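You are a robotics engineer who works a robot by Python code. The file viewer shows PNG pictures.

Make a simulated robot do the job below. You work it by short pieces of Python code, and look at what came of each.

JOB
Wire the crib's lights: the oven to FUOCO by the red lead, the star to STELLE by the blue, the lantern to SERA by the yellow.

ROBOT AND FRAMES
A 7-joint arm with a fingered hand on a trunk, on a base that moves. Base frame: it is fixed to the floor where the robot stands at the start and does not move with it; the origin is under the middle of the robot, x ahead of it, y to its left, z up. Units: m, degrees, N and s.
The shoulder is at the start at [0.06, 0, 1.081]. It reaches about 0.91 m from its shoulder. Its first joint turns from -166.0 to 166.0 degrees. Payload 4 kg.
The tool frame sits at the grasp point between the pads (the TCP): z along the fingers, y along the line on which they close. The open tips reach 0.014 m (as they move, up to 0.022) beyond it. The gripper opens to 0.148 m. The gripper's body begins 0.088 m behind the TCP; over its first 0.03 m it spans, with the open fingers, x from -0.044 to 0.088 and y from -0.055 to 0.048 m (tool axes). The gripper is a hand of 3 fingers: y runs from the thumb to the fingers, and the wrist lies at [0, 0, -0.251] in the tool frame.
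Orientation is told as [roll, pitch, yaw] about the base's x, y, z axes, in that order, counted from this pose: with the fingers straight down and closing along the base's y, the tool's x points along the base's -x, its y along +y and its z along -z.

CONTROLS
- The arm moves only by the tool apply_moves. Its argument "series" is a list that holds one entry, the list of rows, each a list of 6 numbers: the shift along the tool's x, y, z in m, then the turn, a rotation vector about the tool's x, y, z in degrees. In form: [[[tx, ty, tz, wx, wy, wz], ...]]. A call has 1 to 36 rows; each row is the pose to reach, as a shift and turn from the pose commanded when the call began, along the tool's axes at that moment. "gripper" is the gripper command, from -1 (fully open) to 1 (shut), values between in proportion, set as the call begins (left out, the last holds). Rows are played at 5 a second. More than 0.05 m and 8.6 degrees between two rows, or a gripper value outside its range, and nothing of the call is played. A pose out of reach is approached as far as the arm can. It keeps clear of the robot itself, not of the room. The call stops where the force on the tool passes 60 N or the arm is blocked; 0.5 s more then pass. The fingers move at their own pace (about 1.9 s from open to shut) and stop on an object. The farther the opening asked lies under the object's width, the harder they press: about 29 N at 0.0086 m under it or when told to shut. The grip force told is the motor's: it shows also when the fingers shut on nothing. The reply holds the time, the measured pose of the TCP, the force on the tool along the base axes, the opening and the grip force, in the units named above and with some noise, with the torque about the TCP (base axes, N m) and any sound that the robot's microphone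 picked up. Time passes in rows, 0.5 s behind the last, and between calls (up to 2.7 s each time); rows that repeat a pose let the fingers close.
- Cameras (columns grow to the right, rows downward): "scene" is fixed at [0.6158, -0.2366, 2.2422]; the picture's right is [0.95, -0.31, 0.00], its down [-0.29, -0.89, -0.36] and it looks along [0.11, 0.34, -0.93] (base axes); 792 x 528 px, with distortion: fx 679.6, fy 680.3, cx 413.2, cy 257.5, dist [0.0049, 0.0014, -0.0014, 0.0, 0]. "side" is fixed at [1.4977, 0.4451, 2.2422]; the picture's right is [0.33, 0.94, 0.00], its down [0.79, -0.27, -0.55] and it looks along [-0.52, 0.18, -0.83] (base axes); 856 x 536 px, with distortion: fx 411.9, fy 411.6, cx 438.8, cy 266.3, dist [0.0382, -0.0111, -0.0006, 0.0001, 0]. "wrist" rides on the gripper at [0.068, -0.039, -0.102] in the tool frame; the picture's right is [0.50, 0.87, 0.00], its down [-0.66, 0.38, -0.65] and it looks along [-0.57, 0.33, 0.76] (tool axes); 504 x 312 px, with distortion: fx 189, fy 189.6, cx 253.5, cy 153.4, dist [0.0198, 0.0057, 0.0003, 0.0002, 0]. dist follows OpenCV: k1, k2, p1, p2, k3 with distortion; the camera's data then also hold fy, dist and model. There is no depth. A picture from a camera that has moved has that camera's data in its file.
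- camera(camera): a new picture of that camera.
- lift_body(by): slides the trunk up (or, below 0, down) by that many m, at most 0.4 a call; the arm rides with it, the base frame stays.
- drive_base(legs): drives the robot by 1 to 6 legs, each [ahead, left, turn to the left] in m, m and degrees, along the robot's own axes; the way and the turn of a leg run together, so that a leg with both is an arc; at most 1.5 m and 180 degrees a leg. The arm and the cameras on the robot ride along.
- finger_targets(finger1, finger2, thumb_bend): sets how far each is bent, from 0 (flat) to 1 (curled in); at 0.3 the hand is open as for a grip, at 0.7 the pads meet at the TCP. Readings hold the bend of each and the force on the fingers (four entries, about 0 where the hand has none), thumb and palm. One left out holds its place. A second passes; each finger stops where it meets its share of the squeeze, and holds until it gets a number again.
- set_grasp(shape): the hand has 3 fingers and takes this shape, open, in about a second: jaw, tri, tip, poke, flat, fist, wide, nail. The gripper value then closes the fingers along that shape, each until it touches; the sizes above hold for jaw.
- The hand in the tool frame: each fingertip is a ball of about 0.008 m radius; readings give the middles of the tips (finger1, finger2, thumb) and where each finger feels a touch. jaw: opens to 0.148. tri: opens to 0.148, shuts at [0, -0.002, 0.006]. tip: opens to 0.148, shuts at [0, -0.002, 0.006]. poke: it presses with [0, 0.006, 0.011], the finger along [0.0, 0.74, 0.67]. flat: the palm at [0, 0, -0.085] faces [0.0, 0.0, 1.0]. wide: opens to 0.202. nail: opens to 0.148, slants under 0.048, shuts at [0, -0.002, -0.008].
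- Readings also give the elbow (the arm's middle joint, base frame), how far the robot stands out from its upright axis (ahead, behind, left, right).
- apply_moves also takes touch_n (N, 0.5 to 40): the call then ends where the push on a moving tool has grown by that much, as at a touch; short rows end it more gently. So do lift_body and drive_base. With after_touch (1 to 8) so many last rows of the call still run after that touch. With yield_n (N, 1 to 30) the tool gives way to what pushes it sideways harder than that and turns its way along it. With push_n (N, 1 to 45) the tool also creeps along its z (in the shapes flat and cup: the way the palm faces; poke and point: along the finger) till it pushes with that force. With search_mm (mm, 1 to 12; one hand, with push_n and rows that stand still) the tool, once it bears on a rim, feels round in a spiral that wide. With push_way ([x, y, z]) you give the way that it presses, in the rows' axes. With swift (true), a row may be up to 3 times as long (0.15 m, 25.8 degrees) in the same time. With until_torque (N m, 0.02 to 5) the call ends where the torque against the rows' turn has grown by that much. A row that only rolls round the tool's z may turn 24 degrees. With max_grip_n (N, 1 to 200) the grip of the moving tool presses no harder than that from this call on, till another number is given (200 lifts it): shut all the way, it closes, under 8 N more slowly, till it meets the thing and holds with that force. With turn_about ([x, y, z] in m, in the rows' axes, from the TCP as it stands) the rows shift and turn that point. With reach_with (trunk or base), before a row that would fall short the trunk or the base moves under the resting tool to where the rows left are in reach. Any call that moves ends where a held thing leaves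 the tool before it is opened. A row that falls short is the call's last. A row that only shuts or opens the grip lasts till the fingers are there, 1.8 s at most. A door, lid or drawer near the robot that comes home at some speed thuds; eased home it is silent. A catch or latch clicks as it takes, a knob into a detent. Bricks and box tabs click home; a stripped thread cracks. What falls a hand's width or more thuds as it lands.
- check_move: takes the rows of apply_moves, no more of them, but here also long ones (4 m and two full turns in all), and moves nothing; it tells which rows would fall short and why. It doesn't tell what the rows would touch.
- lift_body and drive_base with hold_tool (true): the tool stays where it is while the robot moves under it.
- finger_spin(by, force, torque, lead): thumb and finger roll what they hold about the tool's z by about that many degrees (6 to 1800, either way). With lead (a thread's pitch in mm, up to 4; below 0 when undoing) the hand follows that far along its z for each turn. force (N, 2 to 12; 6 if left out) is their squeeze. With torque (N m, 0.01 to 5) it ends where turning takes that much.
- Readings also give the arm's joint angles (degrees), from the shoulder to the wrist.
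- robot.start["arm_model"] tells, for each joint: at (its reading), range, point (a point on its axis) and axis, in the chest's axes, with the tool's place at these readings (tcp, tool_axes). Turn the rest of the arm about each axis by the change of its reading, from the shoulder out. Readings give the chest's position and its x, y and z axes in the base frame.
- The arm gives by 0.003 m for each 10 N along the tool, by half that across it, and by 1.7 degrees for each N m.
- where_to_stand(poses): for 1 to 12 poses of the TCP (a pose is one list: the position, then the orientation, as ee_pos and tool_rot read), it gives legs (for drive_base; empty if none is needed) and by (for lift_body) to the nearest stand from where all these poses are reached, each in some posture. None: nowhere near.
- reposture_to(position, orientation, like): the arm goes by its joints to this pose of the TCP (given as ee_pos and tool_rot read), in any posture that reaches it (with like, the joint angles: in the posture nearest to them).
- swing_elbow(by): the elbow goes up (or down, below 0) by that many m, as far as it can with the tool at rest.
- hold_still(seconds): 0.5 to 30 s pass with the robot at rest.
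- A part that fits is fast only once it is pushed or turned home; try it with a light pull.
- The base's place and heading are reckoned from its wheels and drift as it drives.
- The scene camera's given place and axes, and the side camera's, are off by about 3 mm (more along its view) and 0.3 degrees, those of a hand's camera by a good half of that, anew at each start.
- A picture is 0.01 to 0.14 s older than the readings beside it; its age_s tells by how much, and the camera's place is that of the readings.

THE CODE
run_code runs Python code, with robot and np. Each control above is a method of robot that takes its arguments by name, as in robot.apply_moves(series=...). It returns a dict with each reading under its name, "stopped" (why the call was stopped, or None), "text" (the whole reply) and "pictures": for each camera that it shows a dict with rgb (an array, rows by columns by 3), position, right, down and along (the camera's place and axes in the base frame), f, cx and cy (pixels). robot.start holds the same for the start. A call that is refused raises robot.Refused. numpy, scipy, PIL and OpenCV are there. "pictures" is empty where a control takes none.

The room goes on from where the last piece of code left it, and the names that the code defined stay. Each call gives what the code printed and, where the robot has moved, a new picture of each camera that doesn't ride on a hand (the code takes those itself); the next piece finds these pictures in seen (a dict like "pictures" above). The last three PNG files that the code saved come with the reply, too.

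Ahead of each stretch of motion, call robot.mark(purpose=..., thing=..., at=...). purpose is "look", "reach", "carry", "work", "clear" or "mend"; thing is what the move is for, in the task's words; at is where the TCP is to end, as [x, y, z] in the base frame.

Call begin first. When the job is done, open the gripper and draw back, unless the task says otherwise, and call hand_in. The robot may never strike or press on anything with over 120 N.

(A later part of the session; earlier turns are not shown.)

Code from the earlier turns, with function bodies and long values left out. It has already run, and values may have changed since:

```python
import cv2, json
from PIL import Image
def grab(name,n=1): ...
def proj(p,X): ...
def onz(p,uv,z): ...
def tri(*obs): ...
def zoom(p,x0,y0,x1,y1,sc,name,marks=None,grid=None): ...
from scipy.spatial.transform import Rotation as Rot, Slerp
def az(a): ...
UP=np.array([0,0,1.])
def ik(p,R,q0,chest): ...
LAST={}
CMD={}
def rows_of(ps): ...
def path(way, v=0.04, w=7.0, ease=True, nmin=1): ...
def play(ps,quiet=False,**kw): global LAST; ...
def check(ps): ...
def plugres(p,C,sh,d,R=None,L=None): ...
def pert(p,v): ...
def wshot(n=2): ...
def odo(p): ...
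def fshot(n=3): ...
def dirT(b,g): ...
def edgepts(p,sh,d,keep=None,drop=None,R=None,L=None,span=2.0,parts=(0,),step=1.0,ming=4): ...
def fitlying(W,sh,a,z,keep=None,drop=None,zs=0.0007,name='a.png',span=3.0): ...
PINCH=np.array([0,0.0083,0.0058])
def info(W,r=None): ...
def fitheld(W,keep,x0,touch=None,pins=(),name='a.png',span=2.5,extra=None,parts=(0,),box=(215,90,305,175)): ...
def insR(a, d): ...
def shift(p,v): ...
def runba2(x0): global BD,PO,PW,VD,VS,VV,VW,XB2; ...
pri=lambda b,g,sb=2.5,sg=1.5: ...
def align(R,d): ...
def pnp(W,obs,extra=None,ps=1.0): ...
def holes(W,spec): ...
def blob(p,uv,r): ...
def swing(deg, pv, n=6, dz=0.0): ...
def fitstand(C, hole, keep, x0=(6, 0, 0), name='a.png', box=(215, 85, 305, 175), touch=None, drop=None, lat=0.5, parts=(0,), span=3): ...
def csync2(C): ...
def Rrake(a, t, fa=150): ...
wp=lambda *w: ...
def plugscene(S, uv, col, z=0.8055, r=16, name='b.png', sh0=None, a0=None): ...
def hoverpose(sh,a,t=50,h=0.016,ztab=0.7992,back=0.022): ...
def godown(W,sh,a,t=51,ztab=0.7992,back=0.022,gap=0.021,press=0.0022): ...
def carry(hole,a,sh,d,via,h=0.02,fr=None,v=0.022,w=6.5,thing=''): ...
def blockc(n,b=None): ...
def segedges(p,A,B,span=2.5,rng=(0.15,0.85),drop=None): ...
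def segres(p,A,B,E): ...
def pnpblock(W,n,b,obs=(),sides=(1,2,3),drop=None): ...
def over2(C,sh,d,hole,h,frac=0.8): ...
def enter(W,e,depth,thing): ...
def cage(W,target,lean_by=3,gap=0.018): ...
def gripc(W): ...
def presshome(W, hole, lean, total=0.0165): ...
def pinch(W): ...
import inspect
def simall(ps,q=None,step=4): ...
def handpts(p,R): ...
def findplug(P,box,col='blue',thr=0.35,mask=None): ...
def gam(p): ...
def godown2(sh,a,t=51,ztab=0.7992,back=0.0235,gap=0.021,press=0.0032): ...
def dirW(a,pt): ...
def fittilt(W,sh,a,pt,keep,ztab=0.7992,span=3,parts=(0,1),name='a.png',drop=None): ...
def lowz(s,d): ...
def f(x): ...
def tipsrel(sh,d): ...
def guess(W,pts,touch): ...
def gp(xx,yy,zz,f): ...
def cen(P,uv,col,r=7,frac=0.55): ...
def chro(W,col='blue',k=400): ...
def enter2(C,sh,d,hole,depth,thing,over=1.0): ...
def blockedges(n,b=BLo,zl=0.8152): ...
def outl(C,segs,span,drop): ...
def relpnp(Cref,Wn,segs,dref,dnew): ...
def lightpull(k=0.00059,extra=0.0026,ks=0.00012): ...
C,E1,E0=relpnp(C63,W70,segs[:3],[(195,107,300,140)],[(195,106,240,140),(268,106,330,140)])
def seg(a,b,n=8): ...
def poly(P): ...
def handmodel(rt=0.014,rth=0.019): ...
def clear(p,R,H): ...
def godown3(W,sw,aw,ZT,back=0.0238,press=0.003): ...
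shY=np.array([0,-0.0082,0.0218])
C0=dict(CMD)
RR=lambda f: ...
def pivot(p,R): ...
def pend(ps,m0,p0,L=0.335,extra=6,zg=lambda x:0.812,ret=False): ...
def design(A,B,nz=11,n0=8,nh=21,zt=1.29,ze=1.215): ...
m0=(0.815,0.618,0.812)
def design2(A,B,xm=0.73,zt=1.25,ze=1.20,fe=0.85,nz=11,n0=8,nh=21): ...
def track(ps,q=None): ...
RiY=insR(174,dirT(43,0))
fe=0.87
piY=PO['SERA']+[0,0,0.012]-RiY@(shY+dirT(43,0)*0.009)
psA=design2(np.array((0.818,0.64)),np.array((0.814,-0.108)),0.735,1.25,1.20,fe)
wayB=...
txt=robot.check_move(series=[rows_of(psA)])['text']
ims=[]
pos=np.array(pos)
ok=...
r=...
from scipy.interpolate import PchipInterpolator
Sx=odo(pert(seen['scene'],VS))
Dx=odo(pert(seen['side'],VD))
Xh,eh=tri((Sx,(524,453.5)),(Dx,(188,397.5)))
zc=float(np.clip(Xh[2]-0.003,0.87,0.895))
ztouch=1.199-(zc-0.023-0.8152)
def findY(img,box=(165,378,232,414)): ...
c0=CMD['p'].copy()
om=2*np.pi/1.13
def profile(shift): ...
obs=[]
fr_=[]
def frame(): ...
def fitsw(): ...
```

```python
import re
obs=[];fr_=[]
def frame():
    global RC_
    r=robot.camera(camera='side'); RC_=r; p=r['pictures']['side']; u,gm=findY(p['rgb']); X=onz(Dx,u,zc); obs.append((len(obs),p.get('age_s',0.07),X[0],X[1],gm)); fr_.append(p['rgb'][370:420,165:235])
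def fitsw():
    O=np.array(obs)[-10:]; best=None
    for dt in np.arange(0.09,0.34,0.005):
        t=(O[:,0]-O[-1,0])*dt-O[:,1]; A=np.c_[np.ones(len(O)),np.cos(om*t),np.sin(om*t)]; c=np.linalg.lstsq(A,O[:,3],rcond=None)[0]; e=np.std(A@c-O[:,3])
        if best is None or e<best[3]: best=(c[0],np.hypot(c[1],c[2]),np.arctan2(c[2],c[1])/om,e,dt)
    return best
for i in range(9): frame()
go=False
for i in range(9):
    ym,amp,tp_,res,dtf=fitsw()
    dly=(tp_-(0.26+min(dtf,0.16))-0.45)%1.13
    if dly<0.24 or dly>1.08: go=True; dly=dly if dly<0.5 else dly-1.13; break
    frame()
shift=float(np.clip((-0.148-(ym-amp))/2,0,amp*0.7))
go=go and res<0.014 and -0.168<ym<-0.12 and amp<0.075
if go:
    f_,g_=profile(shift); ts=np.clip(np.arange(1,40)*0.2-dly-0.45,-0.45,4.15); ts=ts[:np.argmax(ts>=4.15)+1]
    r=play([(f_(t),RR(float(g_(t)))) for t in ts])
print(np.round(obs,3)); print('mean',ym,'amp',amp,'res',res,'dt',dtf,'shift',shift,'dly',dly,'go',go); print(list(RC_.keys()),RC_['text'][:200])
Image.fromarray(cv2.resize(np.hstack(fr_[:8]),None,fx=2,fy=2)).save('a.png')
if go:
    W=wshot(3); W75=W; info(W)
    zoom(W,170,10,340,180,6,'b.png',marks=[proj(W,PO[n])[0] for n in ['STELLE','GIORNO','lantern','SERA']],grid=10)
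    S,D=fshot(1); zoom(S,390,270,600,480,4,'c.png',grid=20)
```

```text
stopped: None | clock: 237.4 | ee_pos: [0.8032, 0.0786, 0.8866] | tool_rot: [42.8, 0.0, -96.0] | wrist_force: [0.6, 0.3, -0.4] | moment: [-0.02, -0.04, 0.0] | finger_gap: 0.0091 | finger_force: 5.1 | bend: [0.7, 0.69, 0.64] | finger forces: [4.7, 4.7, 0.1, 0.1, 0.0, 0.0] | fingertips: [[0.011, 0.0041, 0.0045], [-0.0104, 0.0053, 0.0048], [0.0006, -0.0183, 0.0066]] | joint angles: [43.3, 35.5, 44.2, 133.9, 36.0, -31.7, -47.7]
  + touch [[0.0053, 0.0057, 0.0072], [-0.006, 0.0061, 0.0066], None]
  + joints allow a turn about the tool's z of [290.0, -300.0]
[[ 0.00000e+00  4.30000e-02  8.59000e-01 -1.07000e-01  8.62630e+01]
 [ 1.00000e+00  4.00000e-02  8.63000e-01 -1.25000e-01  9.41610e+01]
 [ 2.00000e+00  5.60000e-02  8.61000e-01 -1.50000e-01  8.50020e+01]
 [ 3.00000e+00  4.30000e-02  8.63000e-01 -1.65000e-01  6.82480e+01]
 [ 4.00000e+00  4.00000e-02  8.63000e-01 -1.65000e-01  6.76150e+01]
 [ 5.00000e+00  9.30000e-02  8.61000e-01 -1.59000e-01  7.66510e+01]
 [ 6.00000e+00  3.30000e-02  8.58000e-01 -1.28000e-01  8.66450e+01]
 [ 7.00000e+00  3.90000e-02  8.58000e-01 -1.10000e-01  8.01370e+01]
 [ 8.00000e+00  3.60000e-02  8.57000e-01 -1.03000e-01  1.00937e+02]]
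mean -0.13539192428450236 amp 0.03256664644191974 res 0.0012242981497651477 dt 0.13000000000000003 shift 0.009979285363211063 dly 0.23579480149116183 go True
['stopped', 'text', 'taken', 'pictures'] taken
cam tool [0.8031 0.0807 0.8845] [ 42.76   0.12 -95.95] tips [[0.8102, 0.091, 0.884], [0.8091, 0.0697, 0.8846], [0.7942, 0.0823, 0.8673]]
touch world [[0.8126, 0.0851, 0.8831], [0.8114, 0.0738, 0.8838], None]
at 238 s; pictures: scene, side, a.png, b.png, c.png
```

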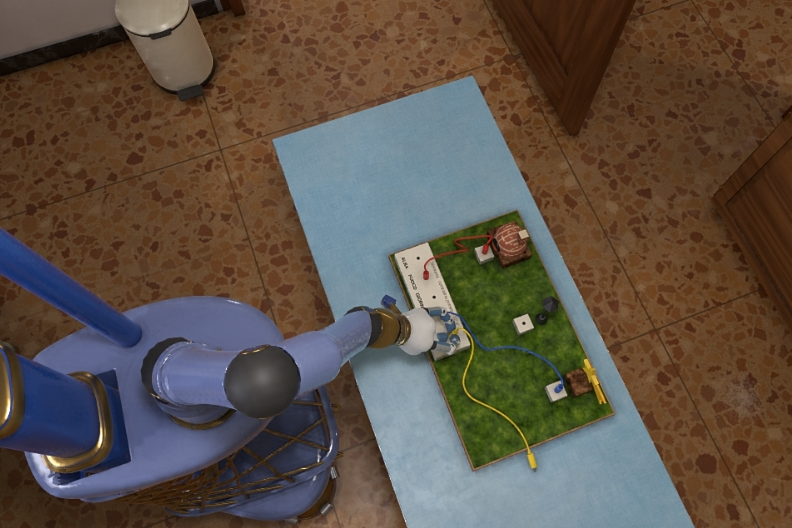

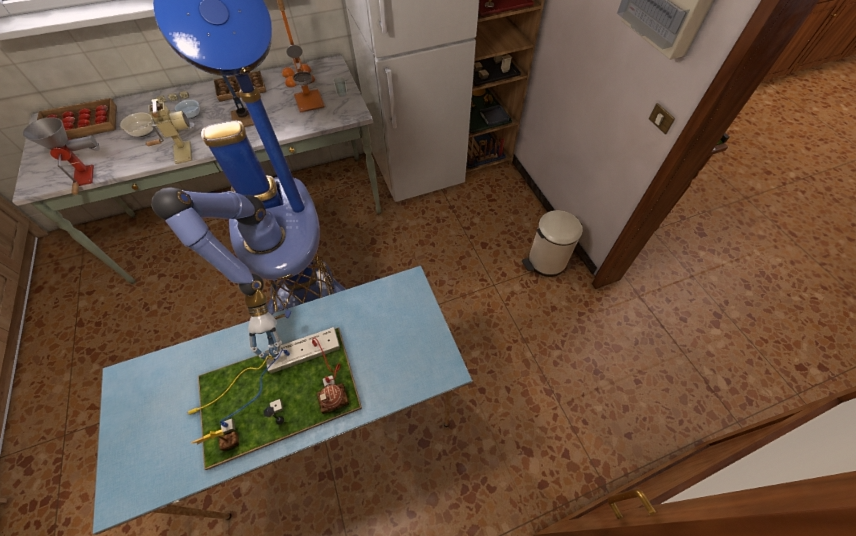

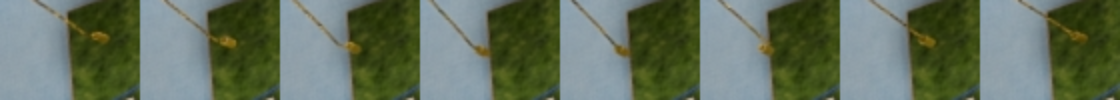

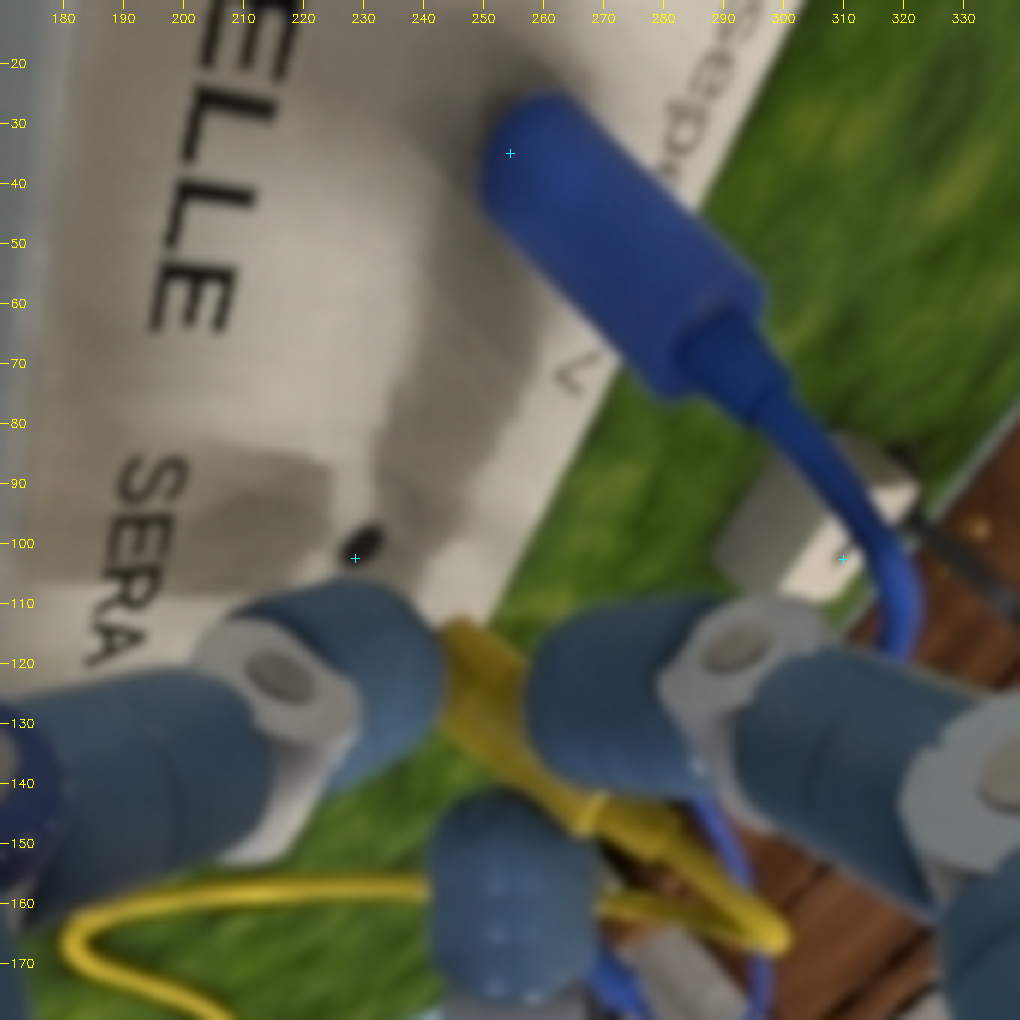

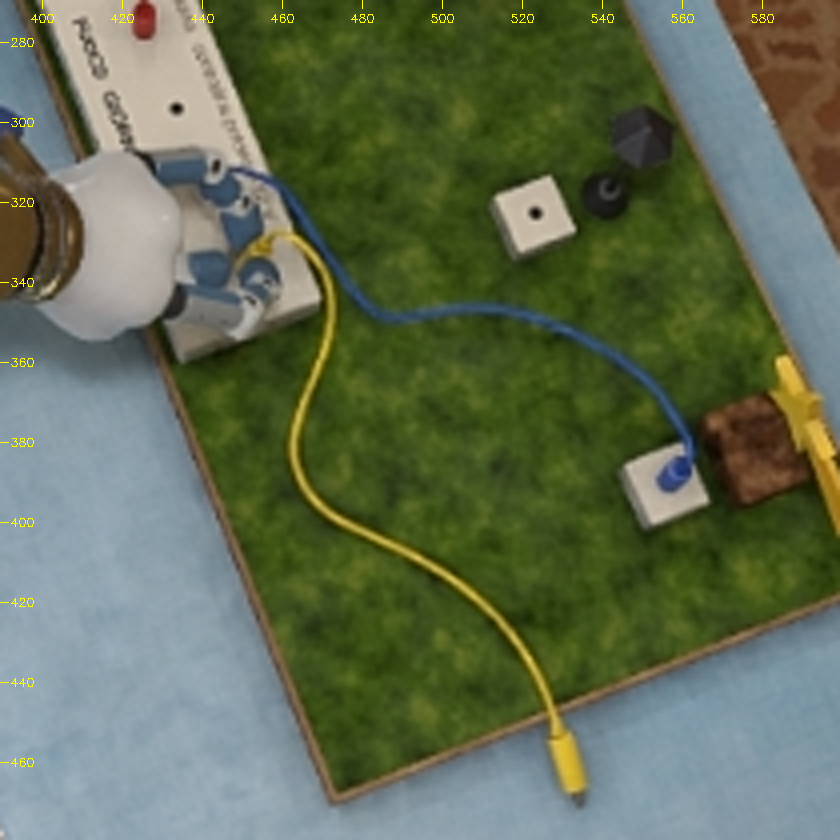

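```python
x=guess(W,[(0,(243.5,120)),(-0.0273,(270.5,143.5)),(-0.0363,(281,149))],LAST['touch'])
KY2=[(245,108,258,121),(243,128,256,143),(264,146,280,156),(274,141,285,150)]
sh,d,x=fitheld(W,KY2,x,LAST['touch'],extra=pri(x[3],0,5,2),parts=(0,1),span=1.8); tipsrel(sh,d)
sh75,d75,x75=sh,d,x
ob=holes(W,[('SERA',6,0.25,(1,-2))]); print(ob)
def plugobs(W,hole,keep,drop=None):
    E=edgepts(W,PO[hole],-UP,keep,drop,span=3.5); return lambda c:plugres(c,E,PO[hole],-UP)/.4/np.sqrt(len(E)/5)
C=pnp(W,ob); C75=C
print(C['tp'],(C['tp']+C['tR']@(sh+d*.009)-PO['SERA']).round(4),(C['tR']@d).round(3))
s_,d_,xs=fitstand(C,'STELLE',[(240,15,302,80)],x0=(0,0,0),name='b.png',box=(235,10,325,95),parts=(0,))
```

```text
guess [-2.4 -9.5 21.9 51.  -6.8] 6.34
held [  0.4 -12.6  18.2  60.4  -1. ] sd [0.8 0.8 1.3 3.2 1.7] cost 15.9 n 58 touch from shoulder [21.4, 21.8] pin tip [  0.3 -20.4  22.6]
along 21.4 n -3.7 | along 22.0 n -2.8 | along 0.8 n -12.9 | 
[('SERA', array([230.05880503, 100.71949686]), 0.25)]
Traceback (most recent call last):
  File "code143", line 8, in <module>
    C=pnp(W,ob); C75=C
  File "code31", line 6, in pnp
    r=least_squares(f,np.zeros(6)); v=r.x; sd=np.sqrt(np.diag(np.linalg.inv(r.jac.T@r.jac))); print('pnp',v.round(2),'sd',sd[:3].round(2),'cost',round(r.cost,1))
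  File "code31", line 4, in f
    c=shift(W,v); res=[(proj(c,PO[n] if isinstance(n,str) else n)[0]-u)/sg for n,u,sg in obs]
TypeError: 'float' object is not callable
at 238 s; pictures: a.png
```

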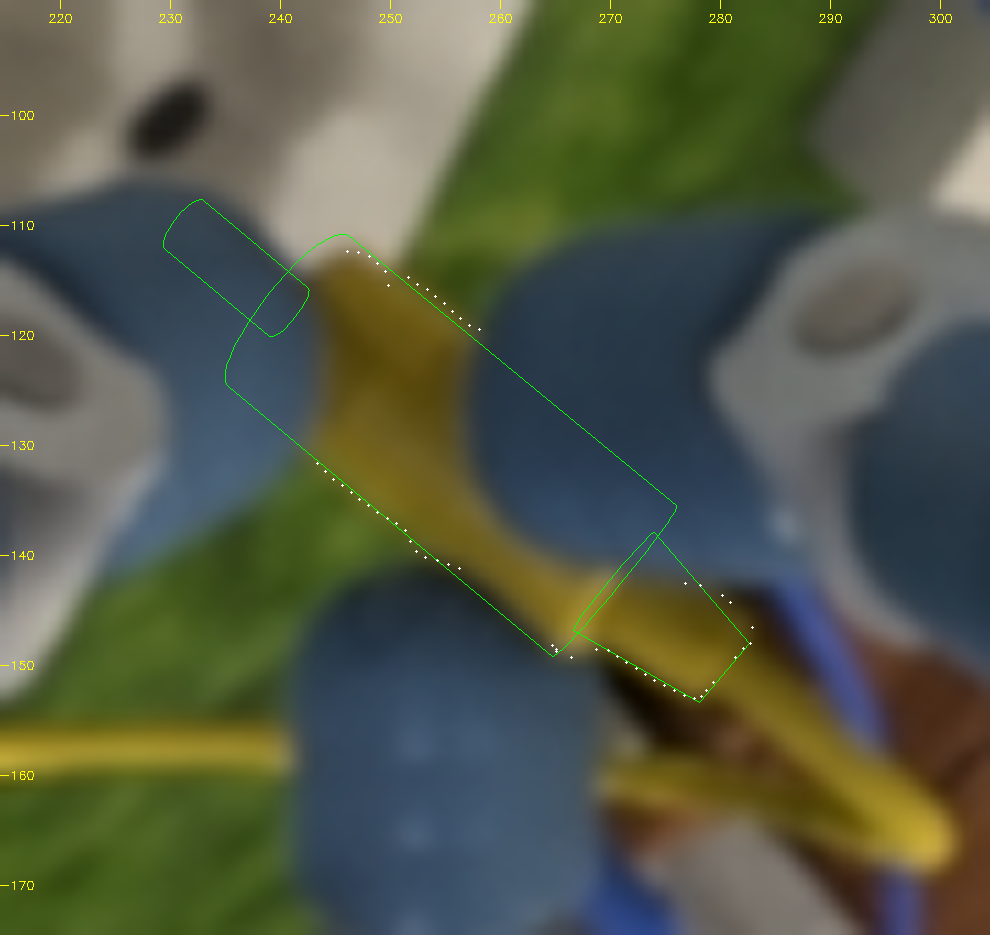

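```python
def shift(W,v):
    c=dict(W); Rn=Rot.from_rotvec(np.radians(v[3:])).as_matrix(); c['position']=np.array(W['position'])+np.array(v[:3])/1000
    for k in ('right','down','along'): c[k]=Rn@np.array(W[k])
    return c
import linecache; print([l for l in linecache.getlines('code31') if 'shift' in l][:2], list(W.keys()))
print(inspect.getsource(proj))
chain=[(458,329),(466,330),(472,343),(468,365),(463,382),(470,397),(495,410),(515,425),(526,442),(529,452)]; zz=[0.897,0.905,0.89,0.86,0.835,0.82,0.818,0.818,0.818,0.818]
CP=np.array([onz(S,u,z) for u,z in zip(chain,zz)]); print(CP.round(3),'length',np.linalg.norm(np.diff(CP,axis=0),axis=1).sum())
C=pnp(W,ob); C75=C
print(C['tp'],(C['tp']+C['tR']@(sh+d*.009)-PO['SERA']).round(4),(C['tR']@d).round(3))
s_,d_,xs=fitstand(C,'STELLE',[(240,15,302,80)],x0=(0,0,0),name='b.png',box=(235,10,325,95),parts=(0,))
zoom(gam(S),505,430,560,485,14,'a.png',grid=5)
```

```text
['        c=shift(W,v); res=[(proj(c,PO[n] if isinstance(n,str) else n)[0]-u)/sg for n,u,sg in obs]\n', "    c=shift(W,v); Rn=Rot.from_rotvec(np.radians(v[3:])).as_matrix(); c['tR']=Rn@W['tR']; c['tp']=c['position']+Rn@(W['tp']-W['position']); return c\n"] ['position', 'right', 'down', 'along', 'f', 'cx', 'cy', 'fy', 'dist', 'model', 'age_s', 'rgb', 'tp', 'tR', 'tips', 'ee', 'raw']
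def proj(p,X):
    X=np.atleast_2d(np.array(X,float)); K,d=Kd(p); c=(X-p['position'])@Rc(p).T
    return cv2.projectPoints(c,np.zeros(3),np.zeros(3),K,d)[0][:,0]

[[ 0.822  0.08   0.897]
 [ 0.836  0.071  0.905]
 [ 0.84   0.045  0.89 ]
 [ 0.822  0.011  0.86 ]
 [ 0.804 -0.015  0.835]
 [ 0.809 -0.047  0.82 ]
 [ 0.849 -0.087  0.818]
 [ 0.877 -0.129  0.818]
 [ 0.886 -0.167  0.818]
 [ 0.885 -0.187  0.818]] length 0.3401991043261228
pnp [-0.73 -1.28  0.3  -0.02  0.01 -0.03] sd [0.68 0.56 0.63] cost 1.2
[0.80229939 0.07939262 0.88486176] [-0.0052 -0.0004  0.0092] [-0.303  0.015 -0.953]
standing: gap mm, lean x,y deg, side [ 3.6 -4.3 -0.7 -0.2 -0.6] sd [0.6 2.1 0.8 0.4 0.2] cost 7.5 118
at 238 s; pictures: b.png, a.png
```

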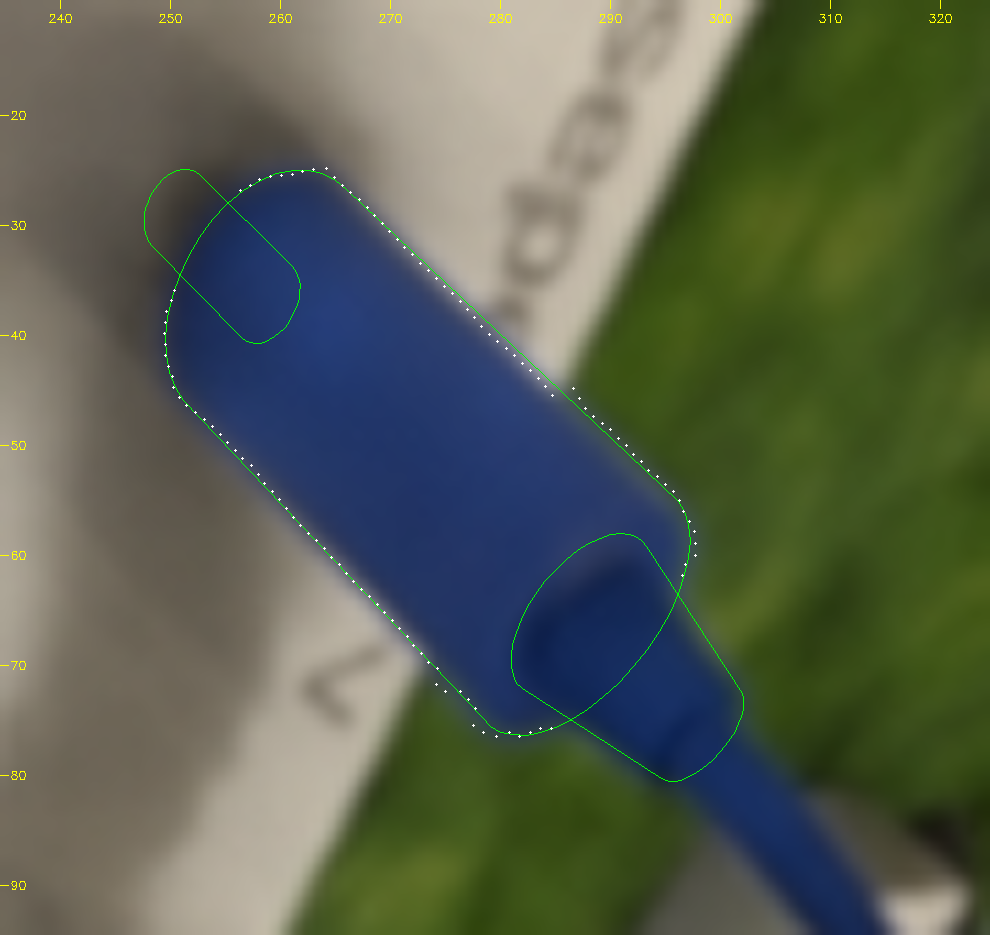

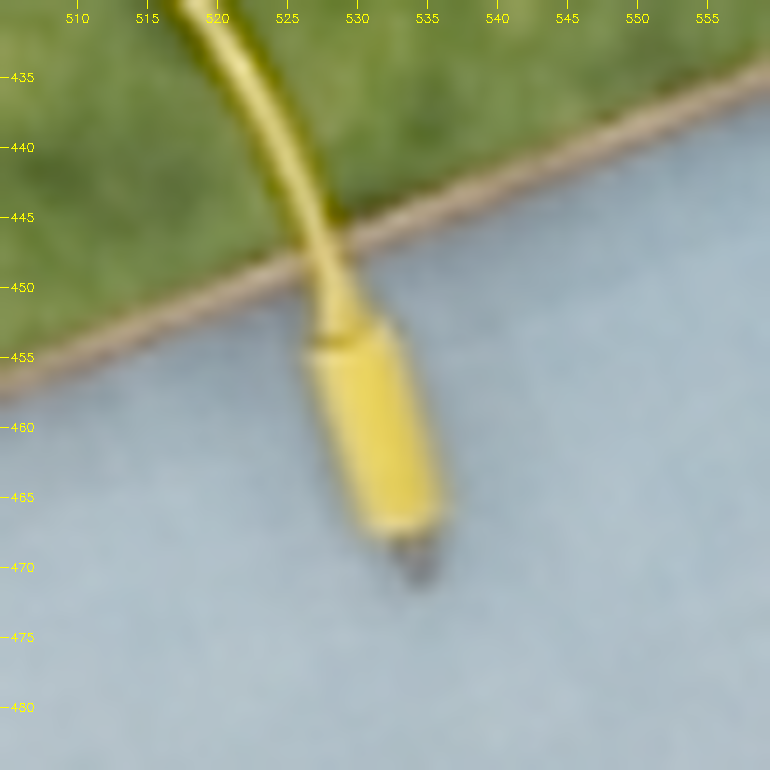

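```python
csync2(C75)
aL=111; shL=np.array([0.662,0.18,0.8055])+az(aL)*0.02
g,Rp=hoverpose(shL,aL,51,h=0.0055,back=0.02)
sl=Slerp([0,1],Rot.from_matrix([CMD['R'],Rp])); RR=lambda f:sl(f).as_matrix()
way=[(CMD['p']+[-0.004,0,0.015],RR(0.03)),((0.765,0.09,0.945),RR(.4)),((0.715,0.135,0.96),RR(.72)),((0.672,0.172,0.90),RR(.97)),(g+[0,0,0.015],Rp)]
ps=path(way,v=0.02,w=7.5)+[(g+[0,0,z],Rp) for z in (0.007,0.002,0)]
print(len(ps)); txt=robot.check_move(series=[rows_of(ps)])['text']; print(txt); simall(ps)
H=handmodel(0.012,0.018)
for i in range(1,12,2): print(i,clear(*ps[i],H))
assert txt.startswith('every row')
```

```text
24
every row is in reach
fingertips at the last pose, as now bent (base frame): [[0.67, 0.185, 0.818], [0.651, 0.176, 0.816], [0.655, 0.195, 0.834]]
3 [0.785 0.082 0.926] [  55.   31.   59.  124.  111.  -24. -107.] 0.0
7 [0.758 0.094 0.949] [  63.   44.   72.  111.  140.  -51. -120.] 0.0
11 [0.716 0.134 0.96 ] [  63.   51.   73.  105.  157.  -64. -114.] 0.0
15 [0.675 0.169 0.909] [  63.   63.   68.  108.  164.  -62. -107.] 0.0
19 [0.662 0.181 0.844] [  61.   72.   61.  108.  162.  -57. -107.] 0.0
23 [0.662 0.181 0.823] [  60.   74.   59.  107.  160.  -56. -108.] 0.0
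1 {'blue plug': 'f1 35', 'blue cord': 'f1 16', 'red plug': 'f1 113', 'red cord': 'f1 113'}
3 {'blue plug': 'f1 49', 'blue cord': 'f1 31', 'red plug': 'f1 122', 'red cord': 'f1 124'}
5 {'blue plug': 'f1 60', 'blue cord': 'f1 43', 'red plug': 'f1 128', 'red cord': 'f1 128'}
7 {'blue plug': 'f1 69', 'blue cord': 'f1 55', 'red plug': 'f1 130', 'red cord': 'f1 129'}
9 {'blue plug': 'f1 80', 'blue cord': 'f1 68', 'red plug': 'f1 125', 'red cord': 'f1 121'}
11 {'blue plug': 'f1 90', 'blue cord': 'f1 80', 'red plug': 'f1 119', 'red cord': 'f1 115'}
at 238 s; pictures: scene, side
```

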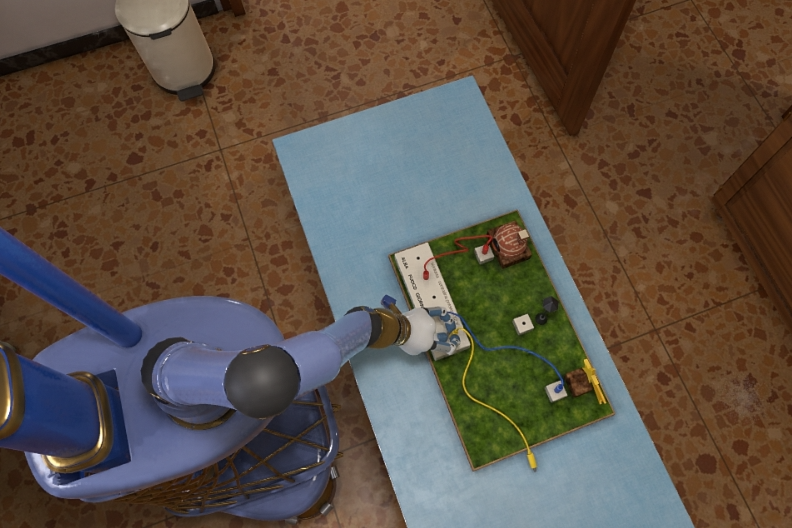

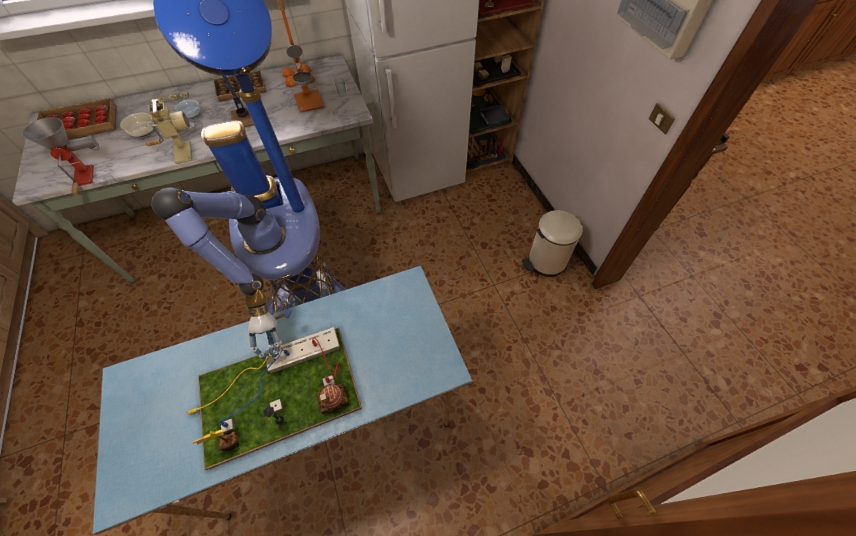

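```python
import inspect
S,D=fshot(3); W=wshot(3)
from PIL import Image
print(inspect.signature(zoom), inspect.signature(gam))
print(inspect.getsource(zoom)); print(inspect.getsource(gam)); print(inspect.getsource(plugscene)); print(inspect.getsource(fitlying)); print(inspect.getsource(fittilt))
Image.fromarray(S['rgb']).resize((1584,1056),Image.LANCZOS).save('s.png')
Image.fromarray(D['rgb']).resize((1712,1072),Image.LANCZOS).save('d.png')
Image.fromarray(W['rgb']).resize((1512,936),Image.LANCZOS).save('w.png')
```

```text
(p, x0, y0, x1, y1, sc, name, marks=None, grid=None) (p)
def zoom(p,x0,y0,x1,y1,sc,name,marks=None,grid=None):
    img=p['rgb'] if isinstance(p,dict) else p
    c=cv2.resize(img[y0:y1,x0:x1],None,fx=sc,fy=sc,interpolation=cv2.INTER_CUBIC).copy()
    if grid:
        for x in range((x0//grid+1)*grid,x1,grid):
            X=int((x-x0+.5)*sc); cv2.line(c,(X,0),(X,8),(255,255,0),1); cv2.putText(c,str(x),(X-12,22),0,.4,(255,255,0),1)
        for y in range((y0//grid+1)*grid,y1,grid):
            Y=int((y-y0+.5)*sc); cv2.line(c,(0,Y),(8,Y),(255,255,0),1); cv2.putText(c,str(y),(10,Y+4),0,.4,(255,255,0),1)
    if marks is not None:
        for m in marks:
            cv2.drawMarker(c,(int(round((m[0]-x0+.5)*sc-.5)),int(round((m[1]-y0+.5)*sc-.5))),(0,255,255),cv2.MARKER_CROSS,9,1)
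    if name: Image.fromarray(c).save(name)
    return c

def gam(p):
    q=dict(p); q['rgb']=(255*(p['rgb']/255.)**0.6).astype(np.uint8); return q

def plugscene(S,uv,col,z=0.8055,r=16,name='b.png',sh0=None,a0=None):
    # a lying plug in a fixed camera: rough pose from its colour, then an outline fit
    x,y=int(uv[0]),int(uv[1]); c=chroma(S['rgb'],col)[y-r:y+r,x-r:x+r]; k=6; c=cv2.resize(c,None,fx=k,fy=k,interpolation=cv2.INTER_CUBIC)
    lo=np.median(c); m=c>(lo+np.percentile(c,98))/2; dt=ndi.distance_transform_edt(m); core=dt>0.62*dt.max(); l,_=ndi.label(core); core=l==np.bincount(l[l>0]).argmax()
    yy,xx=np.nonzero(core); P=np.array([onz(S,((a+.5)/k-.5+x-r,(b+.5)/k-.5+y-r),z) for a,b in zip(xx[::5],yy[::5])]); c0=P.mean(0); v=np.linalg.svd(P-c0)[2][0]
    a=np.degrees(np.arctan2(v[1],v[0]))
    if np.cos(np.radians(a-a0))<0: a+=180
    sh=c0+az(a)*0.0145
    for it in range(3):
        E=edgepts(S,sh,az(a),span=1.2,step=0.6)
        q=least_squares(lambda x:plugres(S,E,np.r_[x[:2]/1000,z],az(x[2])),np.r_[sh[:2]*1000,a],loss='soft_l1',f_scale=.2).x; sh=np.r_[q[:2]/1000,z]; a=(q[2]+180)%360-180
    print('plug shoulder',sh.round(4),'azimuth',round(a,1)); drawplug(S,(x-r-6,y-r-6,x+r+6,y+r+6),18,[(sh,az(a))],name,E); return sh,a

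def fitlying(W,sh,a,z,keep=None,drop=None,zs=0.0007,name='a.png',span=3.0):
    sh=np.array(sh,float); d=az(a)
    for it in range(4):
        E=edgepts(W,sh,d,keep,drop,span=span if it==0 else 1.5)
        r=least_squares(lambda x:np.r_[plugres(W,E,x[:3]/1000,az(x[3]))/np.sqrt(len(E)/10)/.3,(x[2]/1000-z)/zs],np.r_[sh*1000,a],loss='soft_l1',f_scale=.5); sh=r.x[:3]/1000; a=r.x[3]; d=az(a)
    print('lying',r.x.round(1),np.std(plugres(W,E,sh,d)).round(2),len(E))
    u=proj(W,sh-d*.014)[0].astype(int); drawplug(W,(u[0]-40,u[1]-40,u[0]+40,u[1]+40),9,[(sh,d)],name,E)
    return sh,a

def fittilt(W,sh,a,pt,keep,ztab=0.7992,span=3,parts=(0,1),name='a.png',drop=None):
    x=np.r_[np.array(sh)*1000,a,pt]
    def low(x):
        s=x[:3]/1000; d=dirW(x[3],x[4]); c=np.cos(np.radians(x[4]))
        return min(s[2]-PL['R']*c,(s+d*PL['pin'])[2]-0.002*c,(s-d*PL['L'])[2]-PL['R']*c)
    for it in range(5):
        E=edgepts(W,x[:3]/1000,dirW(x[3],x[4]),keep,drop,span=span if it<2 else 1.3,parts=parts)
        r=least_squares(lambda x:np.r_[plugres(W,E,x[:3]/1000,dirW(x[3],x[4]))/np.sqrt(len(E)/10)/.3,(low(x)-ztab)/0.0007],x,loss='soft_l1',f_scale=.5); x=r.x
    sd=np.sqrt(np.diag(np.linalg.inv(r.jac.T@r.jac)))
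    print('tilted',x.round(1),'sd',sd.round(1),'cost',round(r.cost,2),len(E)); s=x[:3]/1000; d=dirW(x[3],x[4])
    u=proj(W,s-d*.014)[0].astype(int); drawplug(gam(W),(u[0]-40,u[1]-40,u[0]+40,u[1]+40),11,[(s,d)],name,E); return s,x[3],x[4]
at 238 s; pictures: s.png, d.png, w.png
```

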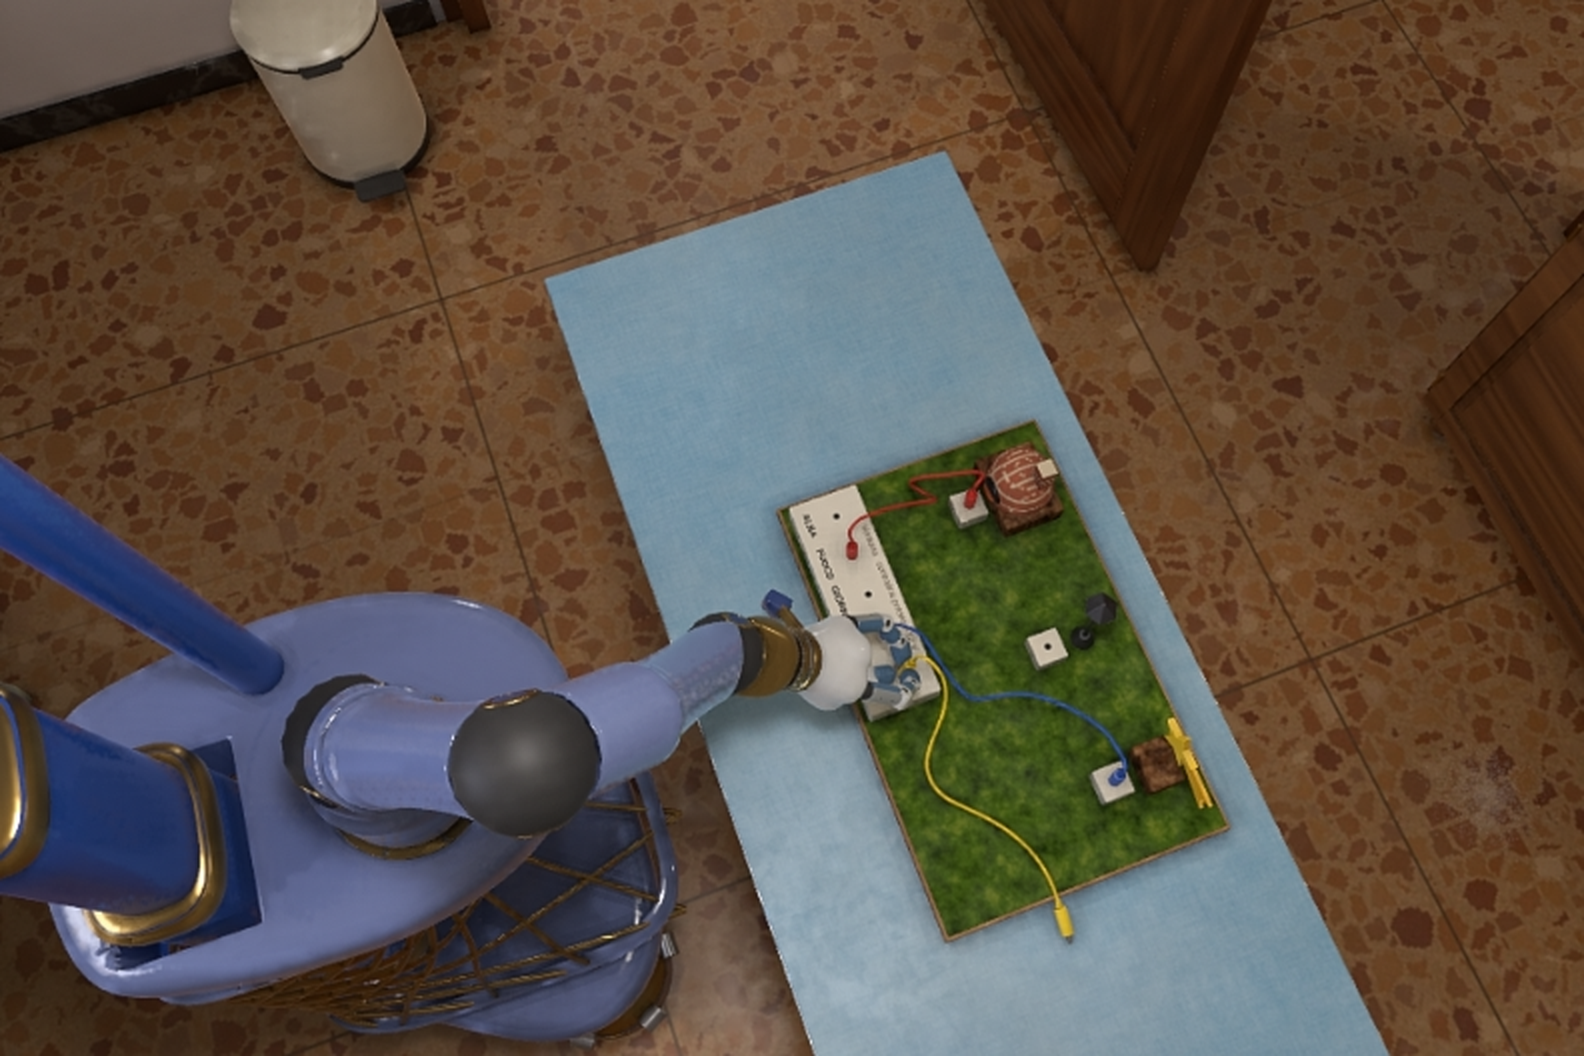

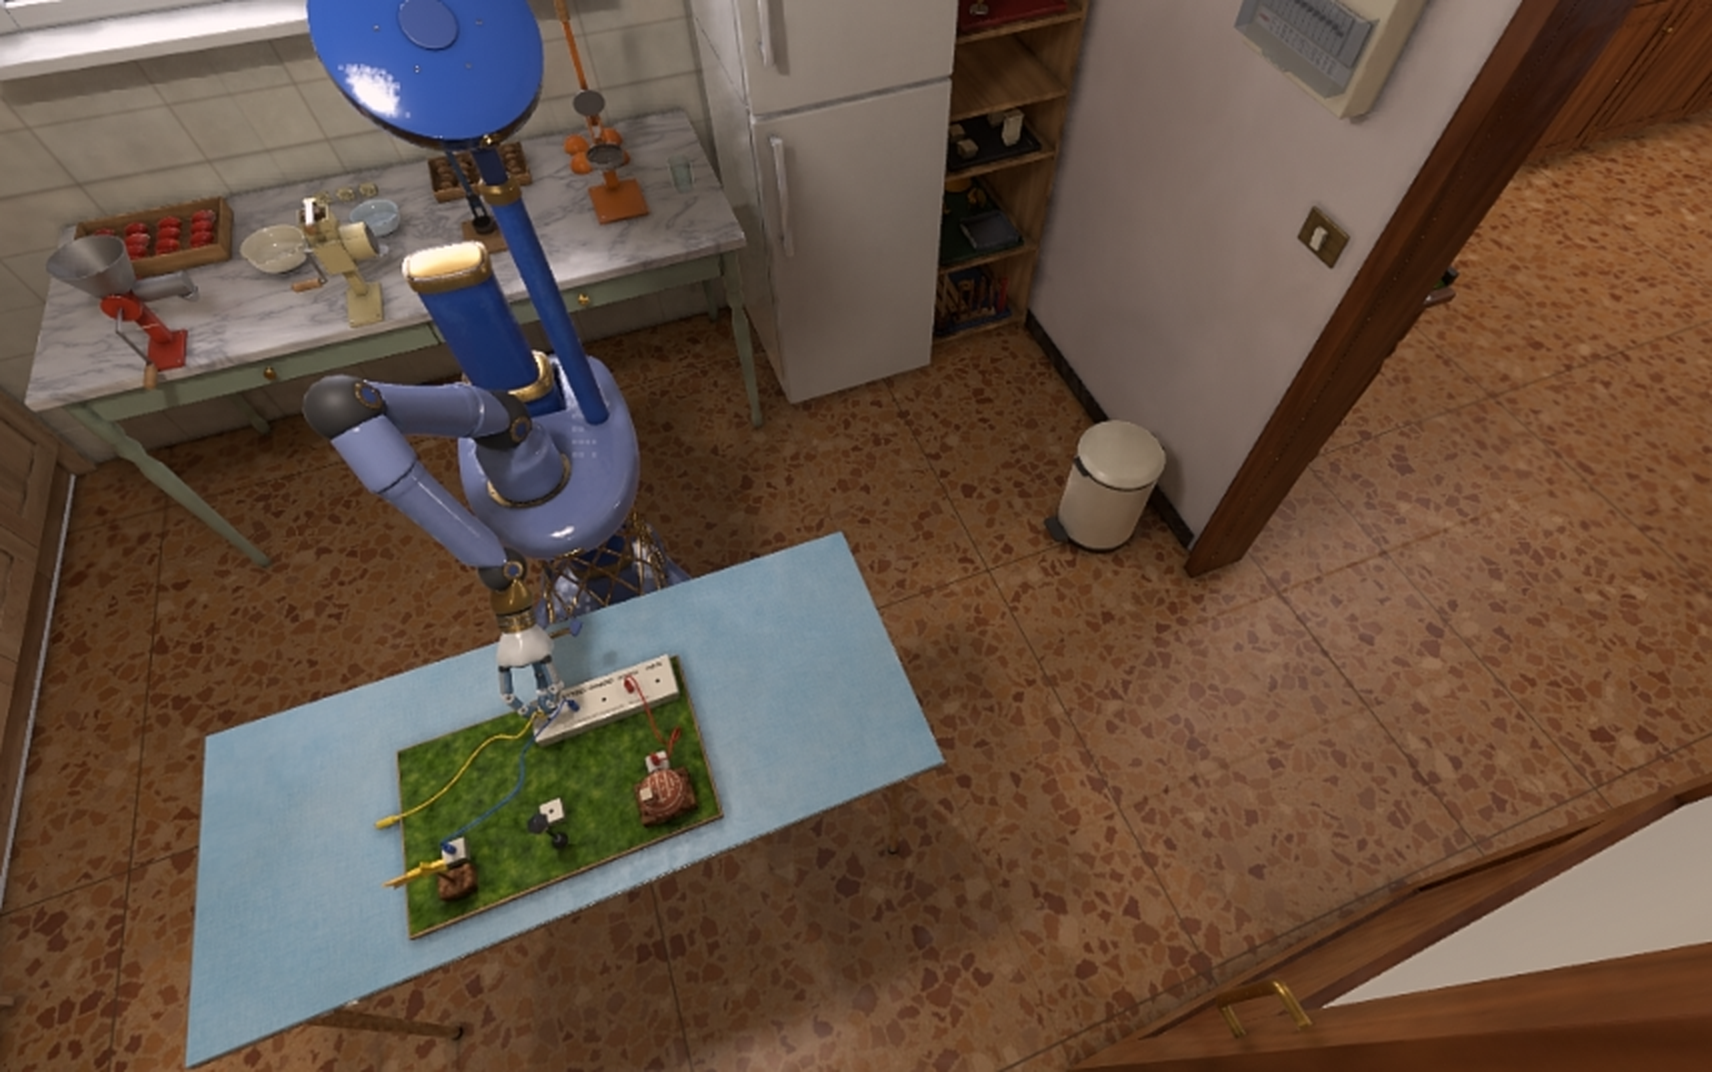

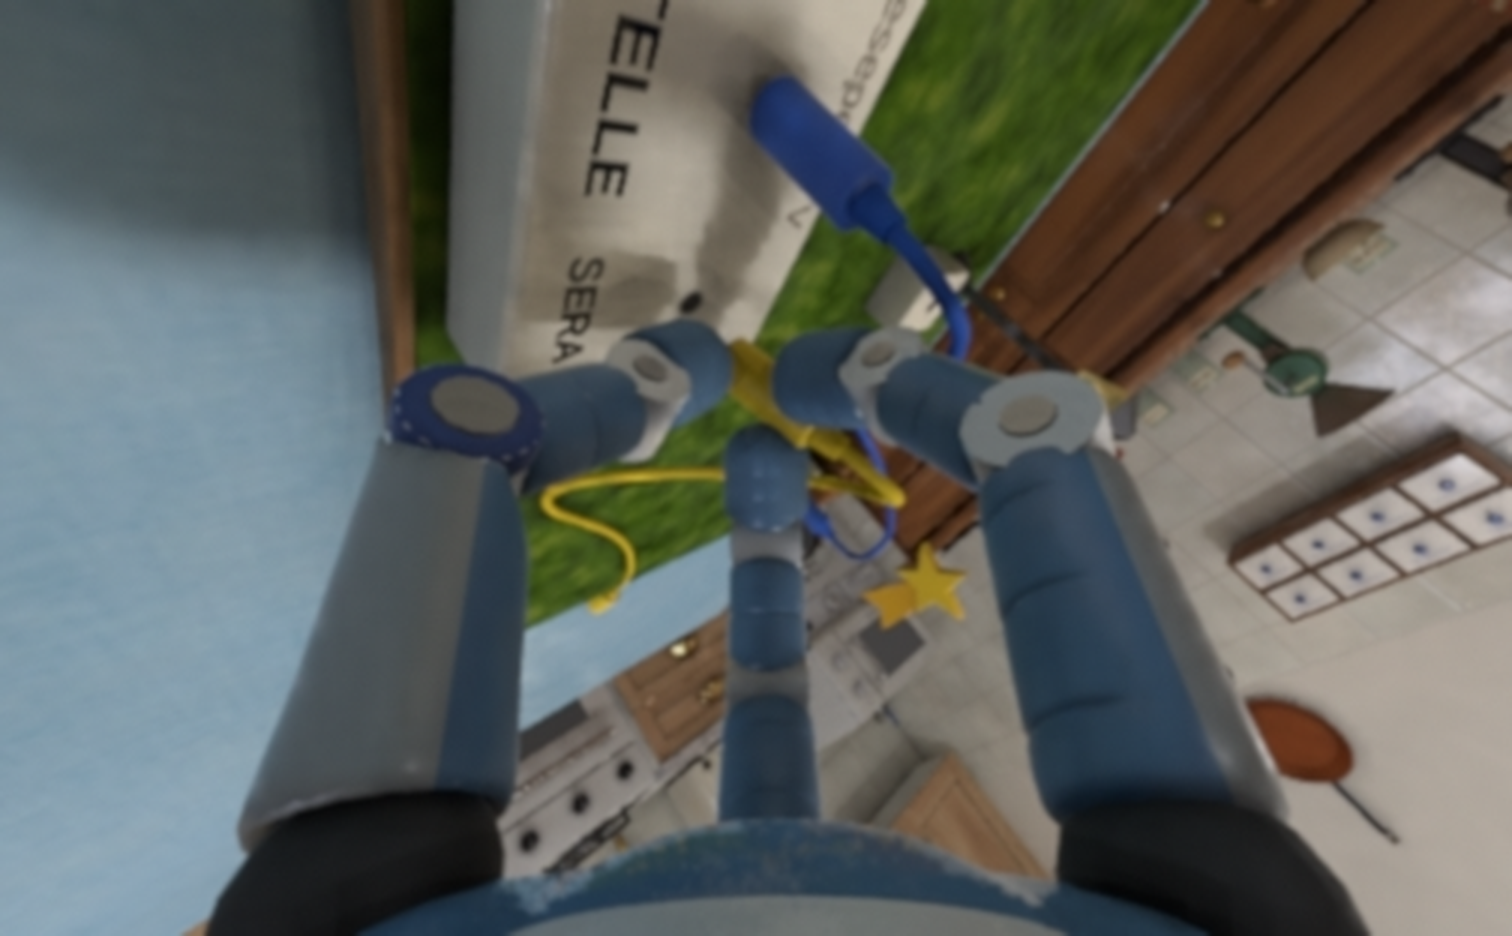

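```python
csync2(C75)
print([ (j.get('range')) for j in robot.start['arm_model']['joints']] if 'joints' in robot.start['arm_model'] else robot.start['arm_model'])
simall(ps,step=3); check(ps)
print(LAST['text'])
print(PINCH)
```

```text
{'at': [-18.43, -10.28, -42.14, 124.81, -7.71, 63.06, -109.73], 'range': [[-164.0, 164.0], [-84.0, 118.0], [-147.0, 147.0], [2.0, 147.0], [-164.0, 164.0], [-115.0, 115.0], [-172.0, 172.0]], 'point': [[0.06, 0.0, -0.1617], [0.06, 0.0, 0.0002], [0.0429, -0.0057, 0.0996], [0.0361, -0.0338, 0.3362], [0.1367, -0.0751, 0.3216], [0.3212, -0.1413, 0.222], [0.3212, -0.1413, 0.152]], 'axis': [[0.0, 0.0, -1.0], [-0.3161, 0.9487, 0.0], [-0.1692, -0.0564, 0.984], [0.3919, 0.9122, 0.1197], [0.8391, -0.301, -0.4531], [0.3377, 0.9413, 0.0], [0.0, 0.0, -1.0]], 'slides': [False, False, False, False, False, False, False], 'tcp': [0.3212, -0.1413, -0.0287], 'tool_axes': [[-1.0, 0.0001, 0.0], [0.0001, 1.0, 0.0], [0.0, 0.0, -1.0]]}
2 [0.79  0.08  0.918] [ 44.  26.  44. 128.  90. -15. -87.] 0.0
5 [0.773 0.087 0.94 ] [  62.   39.   69.  117.  129.  -39. -118.] 0.0
8 [0.748 0.103 0.953] [  63.   46.   73.  108.  145.  -55. -119.] 0.0
11 [0.716 0.134 0.96 ] [  63.   51.   73.  105.  157.  -64. -114.] 0.0
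14 [0.684 0.162 0.927] [  63.   58.   69.  107.  164.  -63. -109.] 0.0
17 [0.666 0.177 0.876] [  62.   68.   64.  109.  163.  -60. -106.] 0.0
20 [0.662 0.181 0.838] [  61.   73.   61.  108.  161.  -57. -107.] 0.0
23 [0.662 0.181 0.823] [  60.   74.   59.  107.  160.  -56. -108.] 0.0
every row is in reach
fingertips at the last pose, as now bent (base frame): [[0.67, 0.185, 0.818], [0.651, 0.176, 0.816], [0.655, 0.195, 0.834]]
clock: 237.4
ee_pos: [0.8032, 0.0786, 0.8866]
tool_rot: [42.8, 0.0, -96.0]
wrist_force: [0.6, 0.3, -0.4]
moment: [-0.02, -0.04, 0.0]
finger_gap: 0.0091
finger_force: 5.1
shape: fingers
bend: [0.7, 0.69, 0.64]
finger forces: [4.7, 4.7, 0.1, 0.1, 0.0, 0.0]
fingertips: [[0.011, 0.0041, 0.0045], [-0.0104, 0.0053, 0.0048], [0.0006, -0.0183, 0.0066]]
touch: [[0.0053, 0.0057, 0.0072], [-0.006, 0.0061, 0.0066], -]
joint angles: [43.3, 35.5, 44.2, 133.9, 36.0, -31.7, -47.7]
elbow: [0.4848, -0.0075, 1.3395]
joints allow a turn about the tool's z of: [290.0, -300.0]
trunk travel left (down, up): [-0.515, 0.075]
robot x, y, heading: [0.2477, 0.1194, 0.1]
stands out: [0.575, 0.341, 0.339, 0.307]
chest position: [0.249, 0.121, 1.0804]
chest axes: [[1.0, 0.0018, -0.0001], [-0.0018, 1.0, -0.0001], [0.0001, 0.0001, 1.0]]
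[0.     0.0083 0.0058]
at 238 s; pictures: scene, side
```

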